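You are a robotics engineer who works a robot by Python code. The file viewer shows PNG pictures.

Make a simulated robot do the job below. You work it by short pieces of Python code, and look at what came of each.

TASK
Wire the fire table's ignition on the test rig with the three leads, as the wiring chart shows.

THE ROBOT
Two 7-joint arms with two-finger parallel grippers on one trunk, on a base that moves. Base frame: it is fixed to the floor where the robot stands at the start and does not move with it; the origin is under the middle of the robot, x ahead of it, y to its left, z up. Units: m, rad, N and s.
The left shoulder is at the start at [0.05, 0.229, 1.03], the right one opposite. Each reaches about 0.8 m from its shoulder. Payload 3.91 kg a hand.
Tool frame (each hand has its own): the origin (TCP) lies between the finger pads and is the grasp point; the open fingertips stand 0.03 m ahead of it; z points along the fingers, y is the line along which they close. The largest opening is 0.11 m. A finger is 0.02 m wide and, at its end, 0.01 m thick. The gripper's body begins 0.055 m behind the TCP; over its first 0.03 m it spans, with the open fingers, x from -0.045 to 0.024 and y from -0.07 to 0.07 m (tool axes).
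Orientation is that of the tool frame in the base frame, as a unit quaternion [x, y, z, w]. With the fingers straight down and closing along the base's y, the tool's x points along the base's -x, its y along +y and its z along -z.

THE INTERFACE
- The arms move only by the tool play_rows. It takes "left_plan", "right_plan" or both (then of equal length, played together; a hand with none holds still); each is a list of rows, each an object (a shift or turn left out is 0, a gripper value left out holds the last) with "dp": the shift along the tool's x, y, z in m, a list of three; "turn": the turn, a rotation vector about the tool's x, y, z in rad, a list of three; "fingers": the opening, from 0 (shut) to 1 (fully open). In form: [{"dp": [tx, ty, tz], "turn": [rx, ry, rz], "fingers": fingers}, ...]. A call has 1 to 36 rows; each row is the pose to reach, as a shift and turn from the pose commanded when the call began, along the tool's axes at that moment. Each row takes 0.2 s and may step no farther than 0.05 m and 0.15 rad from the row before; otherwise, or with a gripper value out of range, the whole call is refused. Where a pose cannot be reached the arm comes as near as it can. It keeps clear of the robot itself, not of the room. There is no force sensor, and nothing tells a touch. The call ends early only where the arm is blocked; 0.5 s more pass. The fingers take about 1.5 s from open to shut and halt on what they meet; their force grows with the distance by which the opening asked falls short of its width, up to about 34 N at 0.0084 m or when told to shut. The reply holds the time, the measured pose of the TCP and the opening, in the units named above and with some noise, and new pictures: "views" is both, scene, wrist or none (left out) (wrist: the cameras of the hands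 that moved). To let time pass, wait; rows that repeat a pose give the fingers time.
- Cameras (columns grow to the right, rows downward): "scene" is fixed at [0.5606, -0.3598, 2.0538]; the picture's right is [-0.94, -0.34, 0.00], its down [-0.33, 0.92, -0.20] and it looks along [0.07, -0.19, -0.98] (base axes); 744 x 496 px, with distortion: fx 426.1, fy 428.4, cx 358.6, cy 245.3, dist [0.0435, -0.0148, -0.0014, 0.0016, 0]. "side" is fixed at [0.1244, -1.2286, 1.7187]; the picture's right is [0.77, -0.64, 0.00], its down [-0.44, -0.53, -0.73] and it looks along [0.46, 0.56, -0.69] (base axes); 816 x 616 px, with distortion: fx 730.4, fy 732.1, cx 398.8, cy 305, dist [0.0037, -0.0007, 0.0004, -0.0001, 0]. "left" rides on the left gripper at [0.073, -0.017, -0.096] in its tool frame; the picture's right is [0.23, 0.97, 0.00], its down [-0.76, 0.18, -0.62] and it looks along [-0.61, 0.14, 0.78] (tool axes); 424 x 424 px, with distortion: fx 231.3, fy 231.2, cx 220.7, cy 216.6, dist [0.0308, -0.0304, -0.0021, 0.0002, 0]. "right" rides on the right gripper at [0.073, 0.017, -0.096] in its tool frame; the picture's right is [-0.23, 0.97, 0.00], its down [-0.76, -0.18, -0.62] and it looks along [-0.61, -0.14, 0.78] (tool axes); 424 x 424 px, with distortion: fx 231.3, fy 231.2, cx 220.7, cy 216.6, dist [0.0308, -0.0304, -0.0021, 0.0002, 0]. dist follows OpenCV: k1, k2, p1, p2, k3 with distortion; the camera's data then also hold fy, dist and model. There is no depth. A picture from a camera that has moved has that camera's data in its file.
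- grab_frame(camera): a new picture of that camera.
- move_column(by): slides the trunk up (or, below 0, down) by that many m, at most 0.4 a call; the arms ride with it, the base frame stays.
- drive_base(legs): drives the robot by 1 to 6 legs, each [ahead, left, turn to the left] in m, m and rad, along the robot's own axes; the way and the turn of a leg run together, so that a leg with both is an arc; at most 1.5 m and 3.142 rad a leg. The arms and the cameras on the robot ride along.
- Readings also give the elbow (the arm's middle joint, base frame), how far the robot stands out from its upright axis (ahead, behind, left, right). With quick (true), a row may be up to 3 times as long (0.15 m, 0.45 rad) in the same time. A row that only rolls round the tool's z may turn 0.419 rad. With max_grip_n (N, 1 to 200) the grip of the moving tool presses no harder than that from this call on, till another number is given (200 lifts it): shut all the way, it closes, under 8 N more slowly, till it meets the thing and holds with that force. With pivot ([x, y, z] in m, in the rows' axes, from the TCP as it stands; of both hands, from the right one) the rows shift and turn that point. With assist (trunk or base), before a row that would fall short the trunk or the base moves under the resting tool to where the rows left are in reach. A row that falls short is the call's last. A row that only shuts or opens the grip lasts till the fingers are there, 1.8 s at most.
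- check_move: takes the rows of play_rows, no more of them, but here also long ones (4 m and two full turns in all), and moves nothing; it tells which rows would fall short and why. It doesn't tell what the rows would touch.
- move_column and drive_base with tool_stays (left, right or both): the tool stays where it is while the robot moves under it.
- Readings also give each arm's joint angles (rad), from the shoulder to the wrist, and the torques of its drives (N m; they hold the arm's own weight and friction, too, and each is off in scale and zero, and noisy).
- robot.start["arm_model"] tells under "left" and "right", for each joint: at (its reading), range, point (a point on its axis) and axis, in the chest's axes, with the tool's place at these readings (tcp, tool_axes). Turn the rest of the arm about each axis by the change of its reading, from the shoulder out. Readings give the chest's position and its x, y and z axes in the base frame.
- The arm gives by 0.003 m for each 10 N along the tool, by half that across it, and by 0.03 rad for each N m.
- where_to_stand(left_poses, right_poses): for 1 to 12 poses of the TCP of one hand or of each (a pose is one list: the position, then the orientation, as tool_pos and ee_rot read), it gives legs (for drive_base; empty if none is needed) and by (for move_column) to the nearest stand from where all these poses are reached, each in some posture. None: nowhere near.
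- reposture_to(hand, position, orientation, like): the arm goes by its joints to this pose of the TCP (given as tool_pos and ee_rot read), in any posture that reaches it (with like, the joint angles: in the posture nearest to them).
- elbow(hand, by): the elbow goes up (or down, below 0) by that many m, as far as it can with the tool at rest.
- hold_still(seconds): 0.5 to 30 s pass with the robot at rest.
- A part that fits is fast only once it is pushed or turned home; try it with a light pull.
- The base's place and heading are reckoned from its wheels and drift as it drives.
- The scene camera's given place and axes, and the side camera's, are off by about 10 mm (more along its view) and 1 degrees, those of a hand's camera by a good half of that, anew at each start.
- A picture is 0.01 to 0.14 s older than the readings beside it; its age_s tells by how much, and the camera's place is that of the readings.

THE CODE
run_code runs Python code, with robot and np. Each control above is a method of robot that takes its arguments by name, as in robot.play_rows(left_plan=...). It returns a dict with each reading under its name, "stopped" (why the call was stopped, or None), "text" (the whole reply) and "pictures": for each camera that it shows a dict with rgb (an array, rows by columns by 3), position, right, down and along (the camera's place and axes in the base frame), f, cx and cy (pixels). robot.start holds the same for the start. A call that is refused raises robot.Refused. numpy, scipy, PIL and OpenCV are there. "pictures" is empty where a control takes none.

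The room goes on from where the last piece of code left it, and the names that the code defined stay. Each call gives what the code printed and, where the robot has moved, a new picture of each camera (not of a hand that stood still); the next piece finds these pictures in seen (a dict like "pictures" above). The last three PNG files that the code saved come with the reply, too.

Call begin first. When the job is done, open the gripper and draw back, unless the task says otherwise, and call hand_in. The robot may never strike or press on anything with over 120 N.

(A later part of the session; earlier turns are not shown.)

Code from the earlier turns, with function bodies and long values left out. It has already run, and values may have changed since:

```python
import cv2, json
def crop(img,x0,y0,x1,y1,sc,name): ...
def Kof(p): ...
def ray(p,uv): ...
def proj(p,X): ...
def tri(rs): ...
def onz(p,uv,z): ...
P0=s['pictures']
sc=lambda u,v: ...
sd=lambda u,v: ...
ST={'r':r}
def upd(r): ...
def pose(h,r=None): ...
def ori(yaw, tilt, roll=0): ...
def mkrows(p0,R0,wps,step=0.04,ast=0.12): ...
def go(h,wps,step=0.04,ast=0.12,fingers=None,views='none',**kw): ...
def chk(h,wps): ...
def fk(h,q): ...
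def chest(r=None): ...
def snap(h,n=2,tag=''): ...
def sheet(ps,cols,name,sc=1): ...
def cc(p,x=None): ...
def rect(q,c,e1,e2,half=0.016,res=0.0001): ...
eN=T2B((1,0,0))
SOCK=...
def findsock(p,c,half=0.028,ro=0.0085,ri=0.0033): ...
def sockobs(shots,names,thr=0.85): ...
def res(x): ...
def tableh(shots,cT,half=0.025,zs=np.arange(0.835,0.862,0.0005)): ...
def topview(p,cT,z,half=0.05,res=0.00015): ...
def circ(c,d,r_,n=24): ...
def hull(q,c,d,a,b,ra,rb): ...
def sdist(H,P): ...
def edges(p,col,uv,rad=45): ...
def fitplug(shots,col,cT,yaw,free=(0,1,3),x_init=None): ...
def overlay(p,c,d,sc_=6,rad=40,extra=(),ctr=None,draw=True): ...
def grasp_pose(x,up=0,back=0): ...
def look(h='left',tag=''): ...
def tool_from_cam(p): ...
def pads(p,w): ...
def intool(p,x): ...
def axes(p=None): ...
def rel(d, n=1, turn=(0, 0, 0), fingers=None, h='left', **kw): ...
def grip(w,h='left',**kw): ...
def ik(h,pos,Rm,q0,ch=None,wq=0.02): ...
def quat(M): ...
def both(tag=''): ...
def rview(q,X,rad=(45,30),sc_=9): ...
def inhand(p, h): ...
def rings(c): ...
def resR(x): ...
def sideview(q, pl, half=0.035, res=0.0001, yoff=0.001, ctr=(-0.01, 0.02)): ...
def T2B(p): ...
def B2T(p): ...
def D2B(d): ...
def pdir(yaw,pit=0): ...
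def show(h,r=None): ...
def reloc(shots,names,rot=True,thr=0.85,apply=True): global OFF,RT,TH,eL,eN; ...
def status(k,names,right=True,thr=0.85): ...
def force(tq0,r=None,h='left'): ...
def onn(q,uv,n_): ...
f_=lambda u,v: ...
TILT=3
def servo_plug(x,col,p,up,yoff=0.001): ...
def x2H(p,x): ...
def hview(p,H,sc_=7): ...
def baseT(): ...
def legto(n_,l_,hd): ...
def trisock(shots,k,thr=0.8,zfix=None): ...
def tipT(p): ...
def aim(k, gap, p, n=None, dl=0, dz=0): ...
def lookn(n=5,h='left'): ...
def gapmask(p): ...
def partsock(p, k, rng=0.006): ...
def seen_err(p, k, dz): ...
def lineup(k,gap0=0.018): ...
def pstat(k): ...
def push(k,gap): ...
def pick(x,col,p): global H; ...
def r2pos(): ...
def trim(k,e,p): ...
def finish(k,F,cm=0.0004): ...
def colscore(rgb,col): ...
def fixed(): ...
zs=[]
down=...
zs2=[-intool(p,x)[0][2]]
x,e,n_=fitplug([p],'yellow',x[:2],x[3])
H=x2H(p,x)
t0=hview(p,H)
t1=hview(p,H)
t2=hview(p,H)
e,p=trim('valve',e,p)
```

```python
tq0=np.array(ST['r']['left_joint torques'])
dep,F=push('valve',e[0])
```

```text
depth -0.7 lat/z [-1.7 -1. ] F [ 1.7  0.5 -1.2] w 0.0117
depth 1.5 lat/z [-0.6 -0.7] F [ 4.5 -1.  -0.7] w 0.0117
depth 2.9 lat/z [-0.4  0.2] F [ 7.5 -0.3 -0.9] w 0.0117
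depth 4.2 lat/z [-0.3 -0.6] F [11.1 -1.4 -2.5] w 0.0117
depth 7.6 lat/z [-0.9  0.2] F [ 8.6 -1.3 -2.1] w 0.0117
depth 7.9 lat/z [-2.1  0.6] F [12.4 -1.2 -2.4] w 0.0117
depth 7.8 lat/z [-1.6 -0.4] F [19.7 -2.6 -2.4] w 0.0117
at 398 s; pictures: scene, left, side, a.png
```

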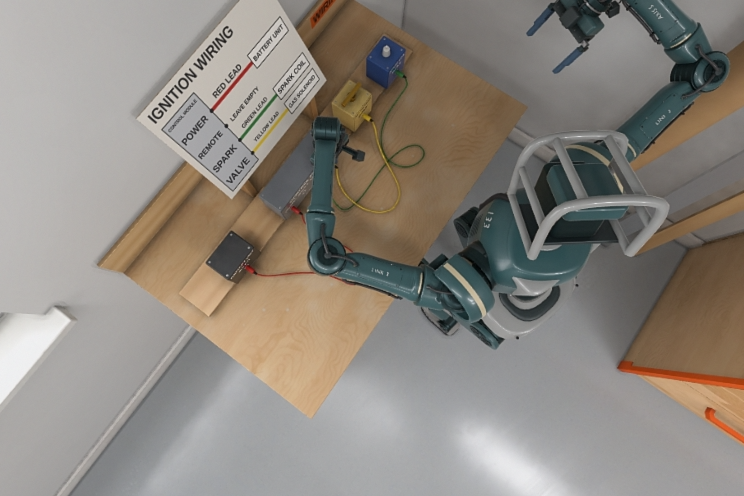

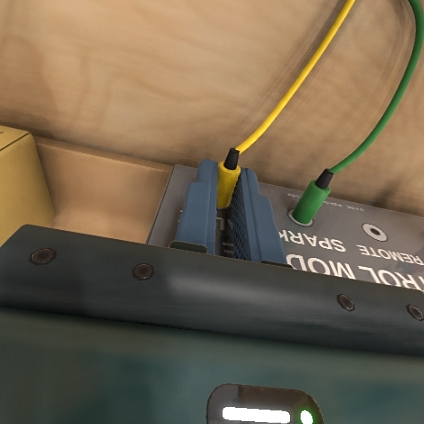

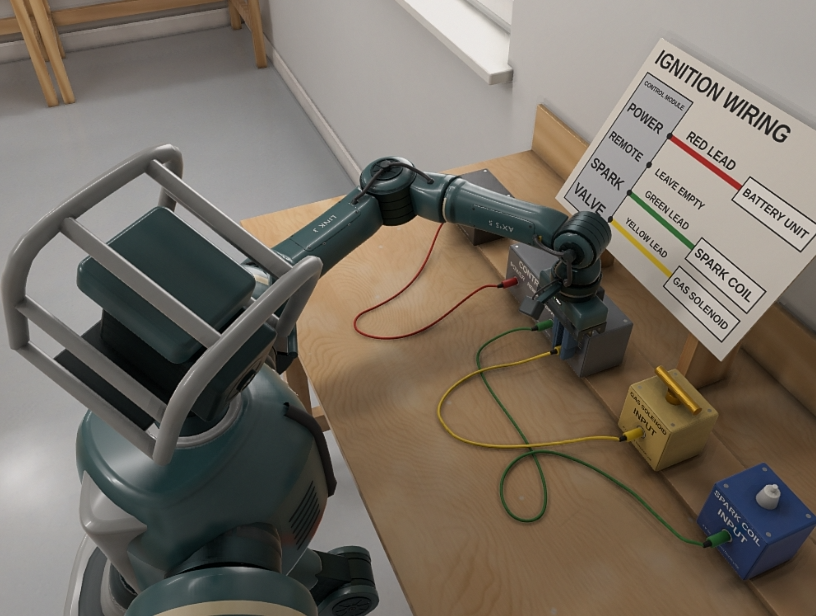

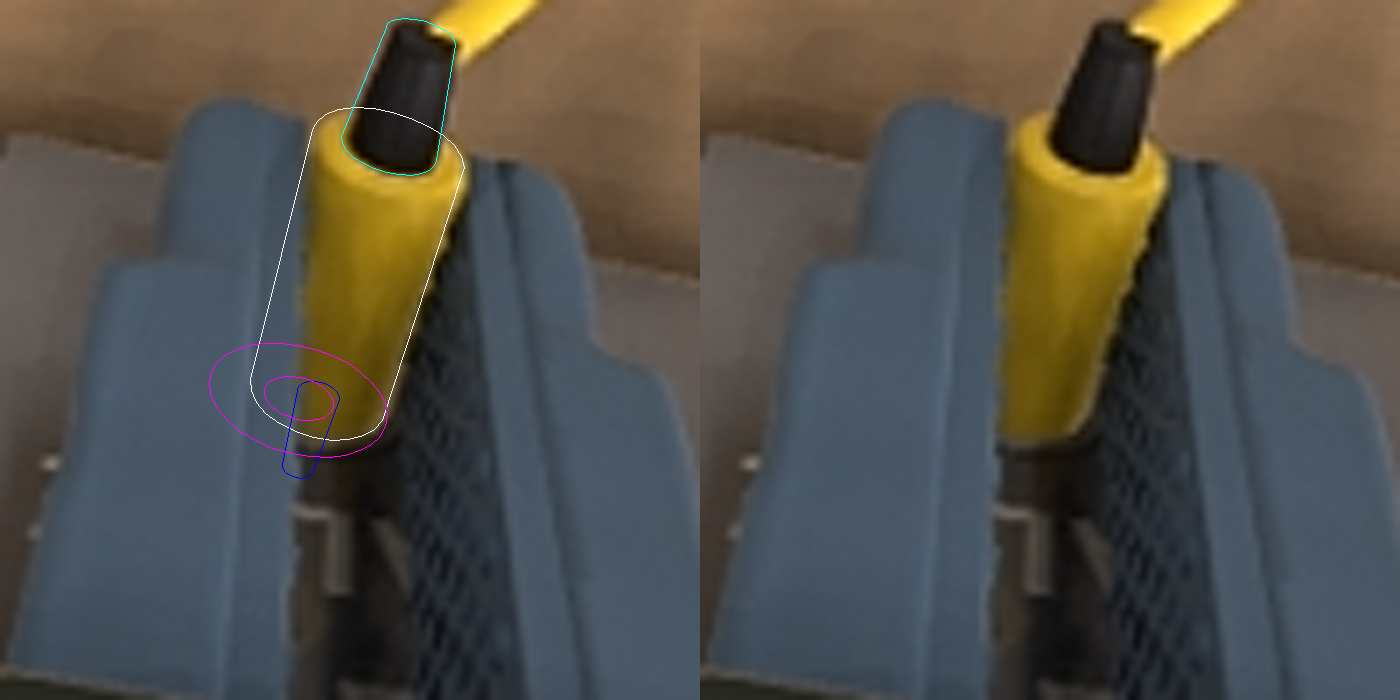

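```python
finish('valve',F,0.00042);show('left')
go('left',[(T2B((0.98,-0.52,1.0)),ori(0,TILT))]);grip(0.11)
tiles=[]
def insp(p,k):
    uv=proj(cc(p),SOCK[k]-eN*0.012)[0];u,v=int(uv[0]),int(uv[1]);return cv2.resize(p['rgb'][v-35:v+35,u-35:u+35][::-1,::-1],None,fx=6,fy=6,interpolation=cv2.INTER_CUBIC)
go('left',[(T2B((0.99,-0.44,1.0)),ori(0,0))]);p=look();pm=p;tiles+=[insp(p,k) for k in('power','spark','valve')]
go('left',[(T2B((0.96,-0.74,1.0)),ori(0,0))]);p=look();show('left');tiles+=[insp(p,'sol'),insp(p,'coil')]
go('left',[(T2B((0.96,-0.40,1.0)),ori(0,0)),(T2B((0.95,-0.21,1.0)),ori(20,0))]);p=look();show('left');tiles+=[insp(p,'bat')]
sheet(tiles,3,'b.png');sheet([pm['rgb'][::-1,::-1][140:400]],1,'c.png',2.5)
```

```text
depth 8.5 lat/z [-0.1  1.3] F [ 2.1 -1.4 -2.1] w 0.0117
depth 7.8 lat/z [-0.3 -0.1] F [-5.  -0.4 -1.6] w 0.0117
depth 8.1 lat/z [-1.1 -0.4] F [13.8 -1.1 -2.5] w 0.0117
depth 7.3 lat/z [-1.9 -0.6] F [-0.2  0.3  0. ] w 0.0117
left T [ 0.988  -0.5231  0.9637] z [ 0.0531 -0.0045 -0.9986] -x [0.9986 0.0025 0.0531] w 0.0277 q [1.876, 0.696, -1.648, 1.466, -1.391, 1.684, -2.11] elb [ 0.8059 -0.277   1.1082] t 406.0
left T [ 0.9627 -0.7412  1.0013] z [-0.0054 -0.0048 -1.    ] -x [ 1.      0.0063 -0.0054] w 0.11 q [1.894, 0.0, -1.606, 0.819, -1.302, 1.763, -2.04] elb [ 0.8109 -0.49    1.1289] t 411.9
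left T [ 0.9516 -0.2087  1.0006] z [ 0.0019  0.0006 -1.    ] -x [0.9416 0.3366 0.002 ] w 0.11 q [2.044, 1.33, -1.641, 1.433, -1.511, 1.97, -2.431] elb [ 0.6875 -0.1301  1.0722] t 415.6
at 416 s; pictures: scene, left, side, a.png, b.png, c.png
```

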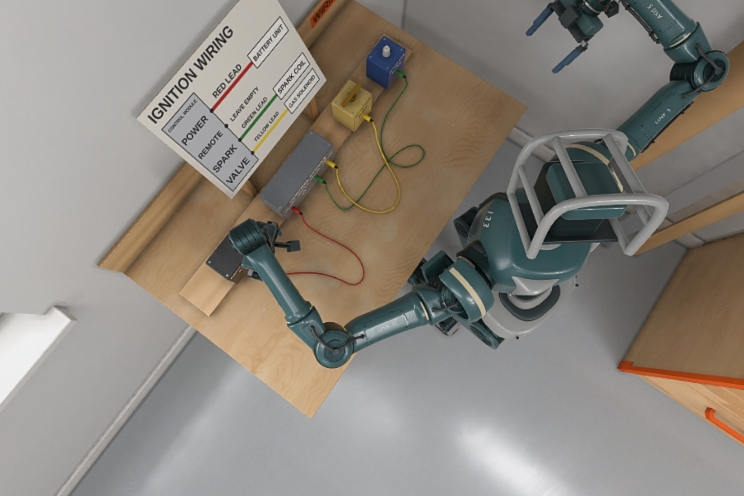

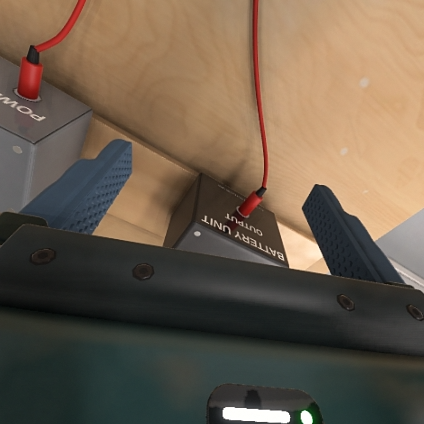

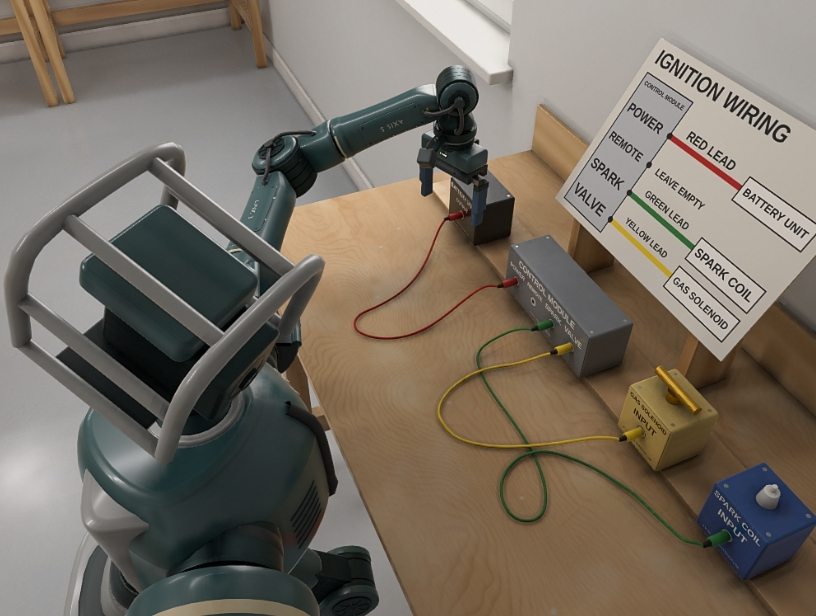

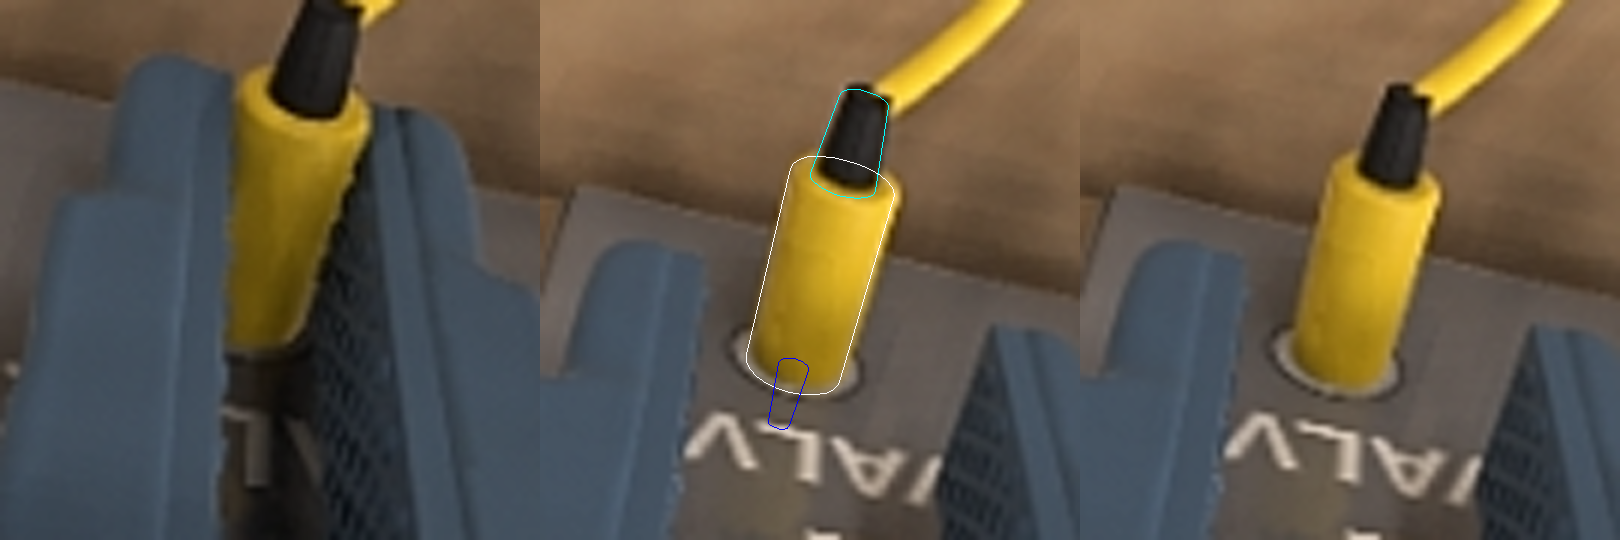

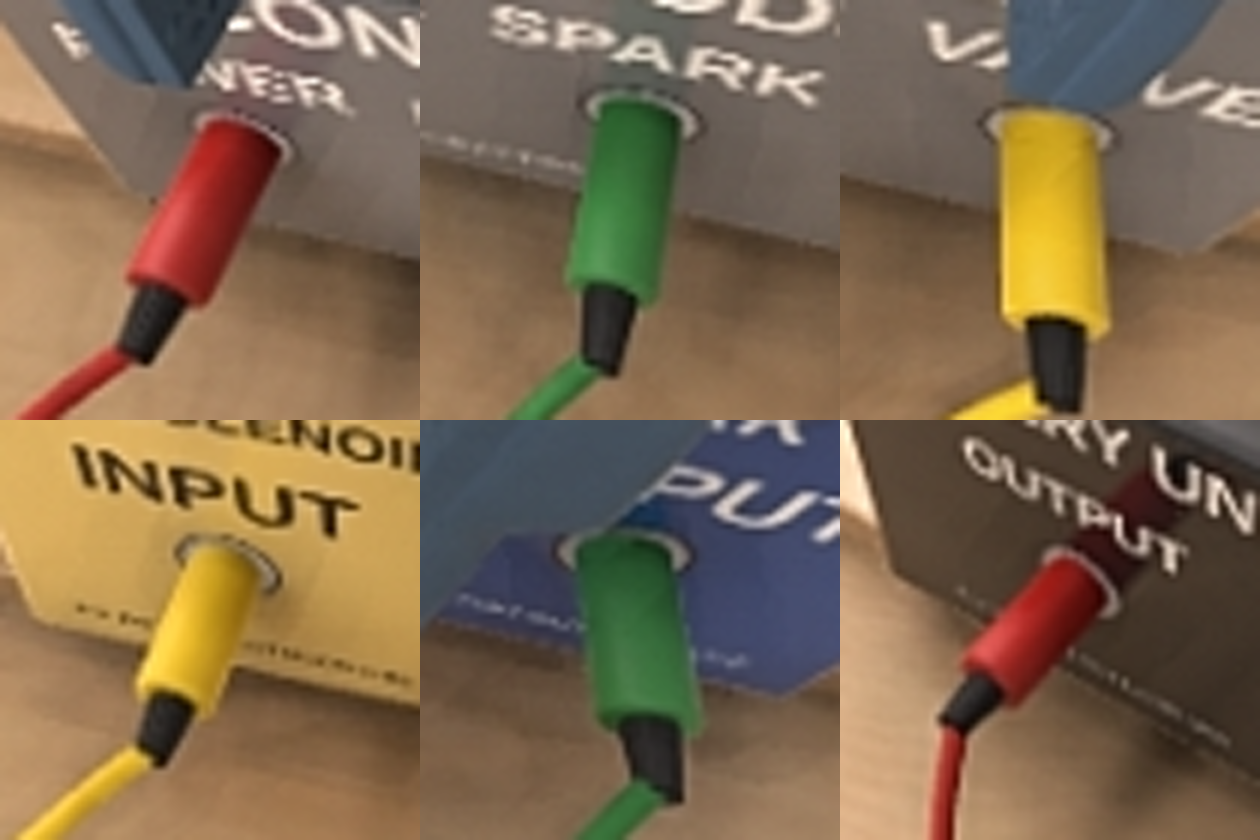

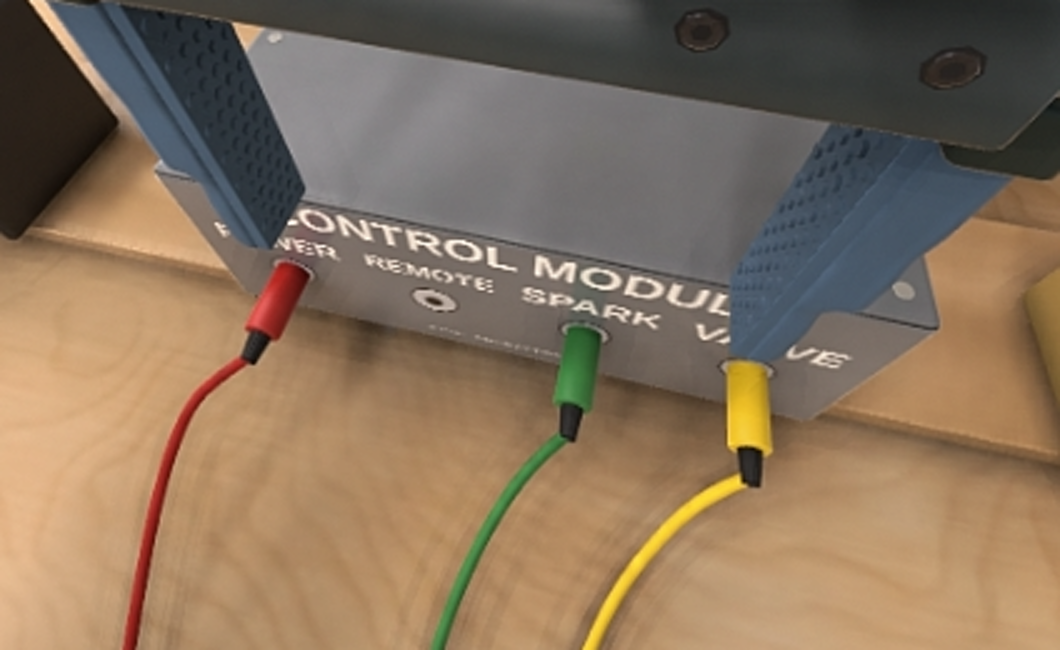

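```python
go('left',[(T2B((0.92,-0.40,1.03)),ori(5,10)),(T2B((0.90,-0.50,1.09)),ori(-10,15))]);show('left')
b,h_=baseT()
r=upd(robot.drive_base(legs=[[0,0,float(-h_)],[-0.25,0.15,0]]));print(baseT());show('left');show('right')
upd(robot.hold_still(seconds=3));a_,b_=fixed()
sheet([P0['side']['rgb'][130:600,330:816],b_[130:600,330:816]],2,'a.png',1.5)
```

```text
left T [ 0.8988 -0.5018  1.0898] z [ 0.2527 -0.0458 -0.9665] -x [ 0.9518 -0.1675  0.2568] w 0.11 q [2.129, 0.838, -1.484, 1.789, -1.312, 1.843, -2.07] elb [ 0.7684 -0.231   1.1498] t 417.6
(array([ 0.1793, -0.4567]), np.float64(-0.004678871866390766))
left T [ 0.6173 -0.2393  1.0882] z [ 0.2567  0.0186 -0.9663] -x [0.9634 0.0747 0.2574] w 0.11 q [2.128, 0.841, -1.484, 1.791, -1.312, 1.841, -2.072] elb [ 0.4224 -0.009   1.1518] t 420.7
right T [ 0.5344 -0.8152  1.0889] z [ 0.1     0.4949 -0.8632] -x [0.1676 0.8468 0.5049] w 0.1098 q [-0.037, 1.869, 0.51, 1.735, -0.714, 1.667, 2.203] elb [ 0.2495 -0.9799  1.1313] t 420.7
at 424 s; pictures: scene, right, left, side, a.png
```

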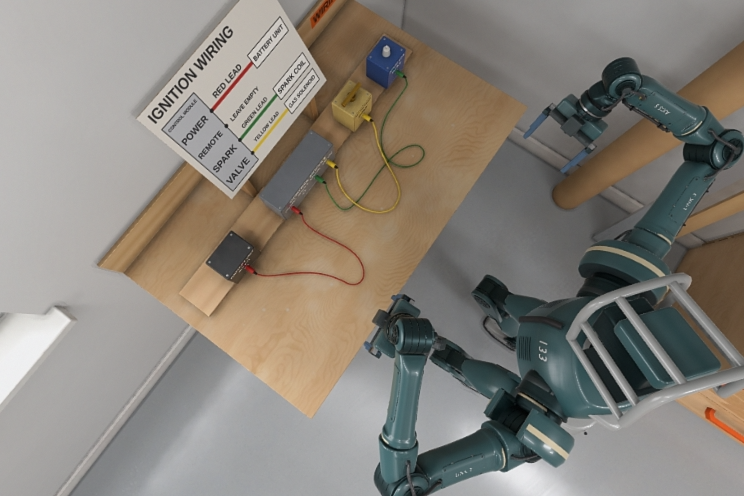

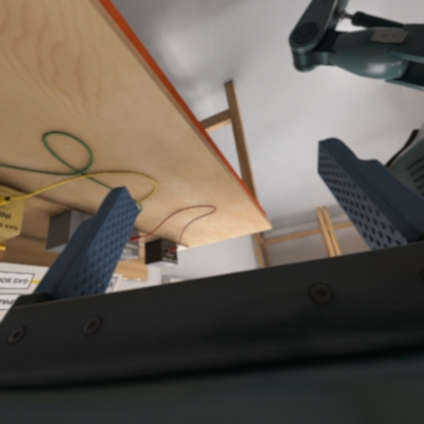

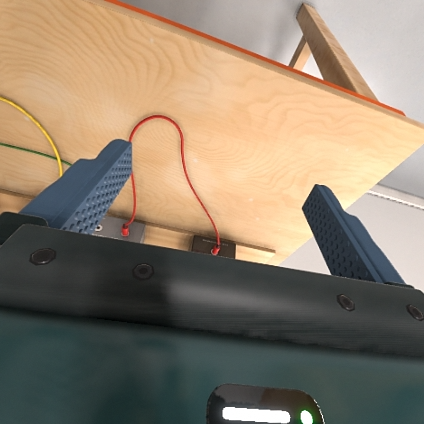

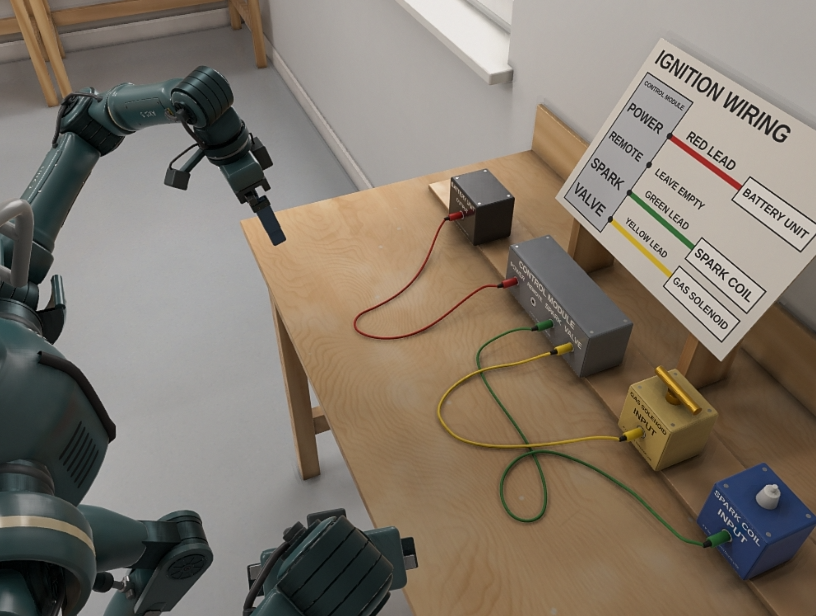

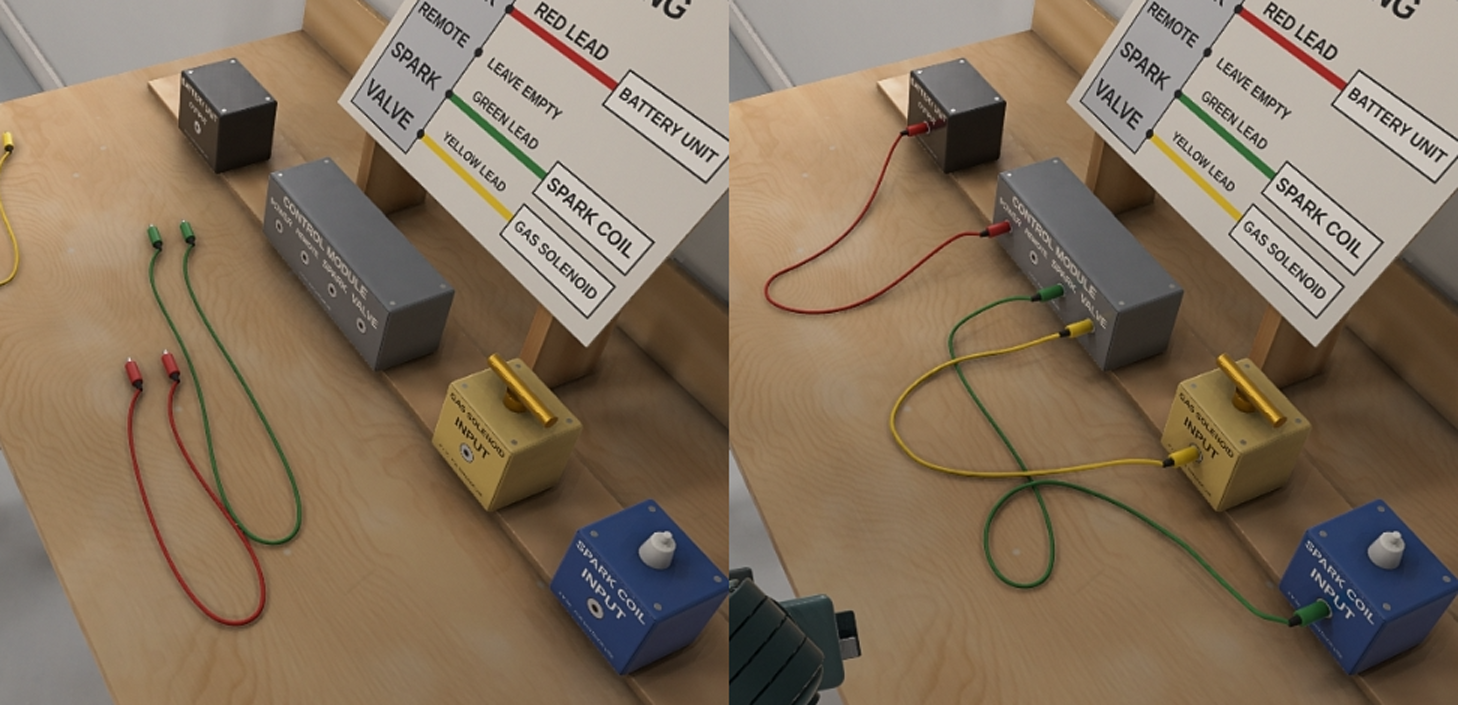

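Request:
hand_in()

```text
Handed in.
```

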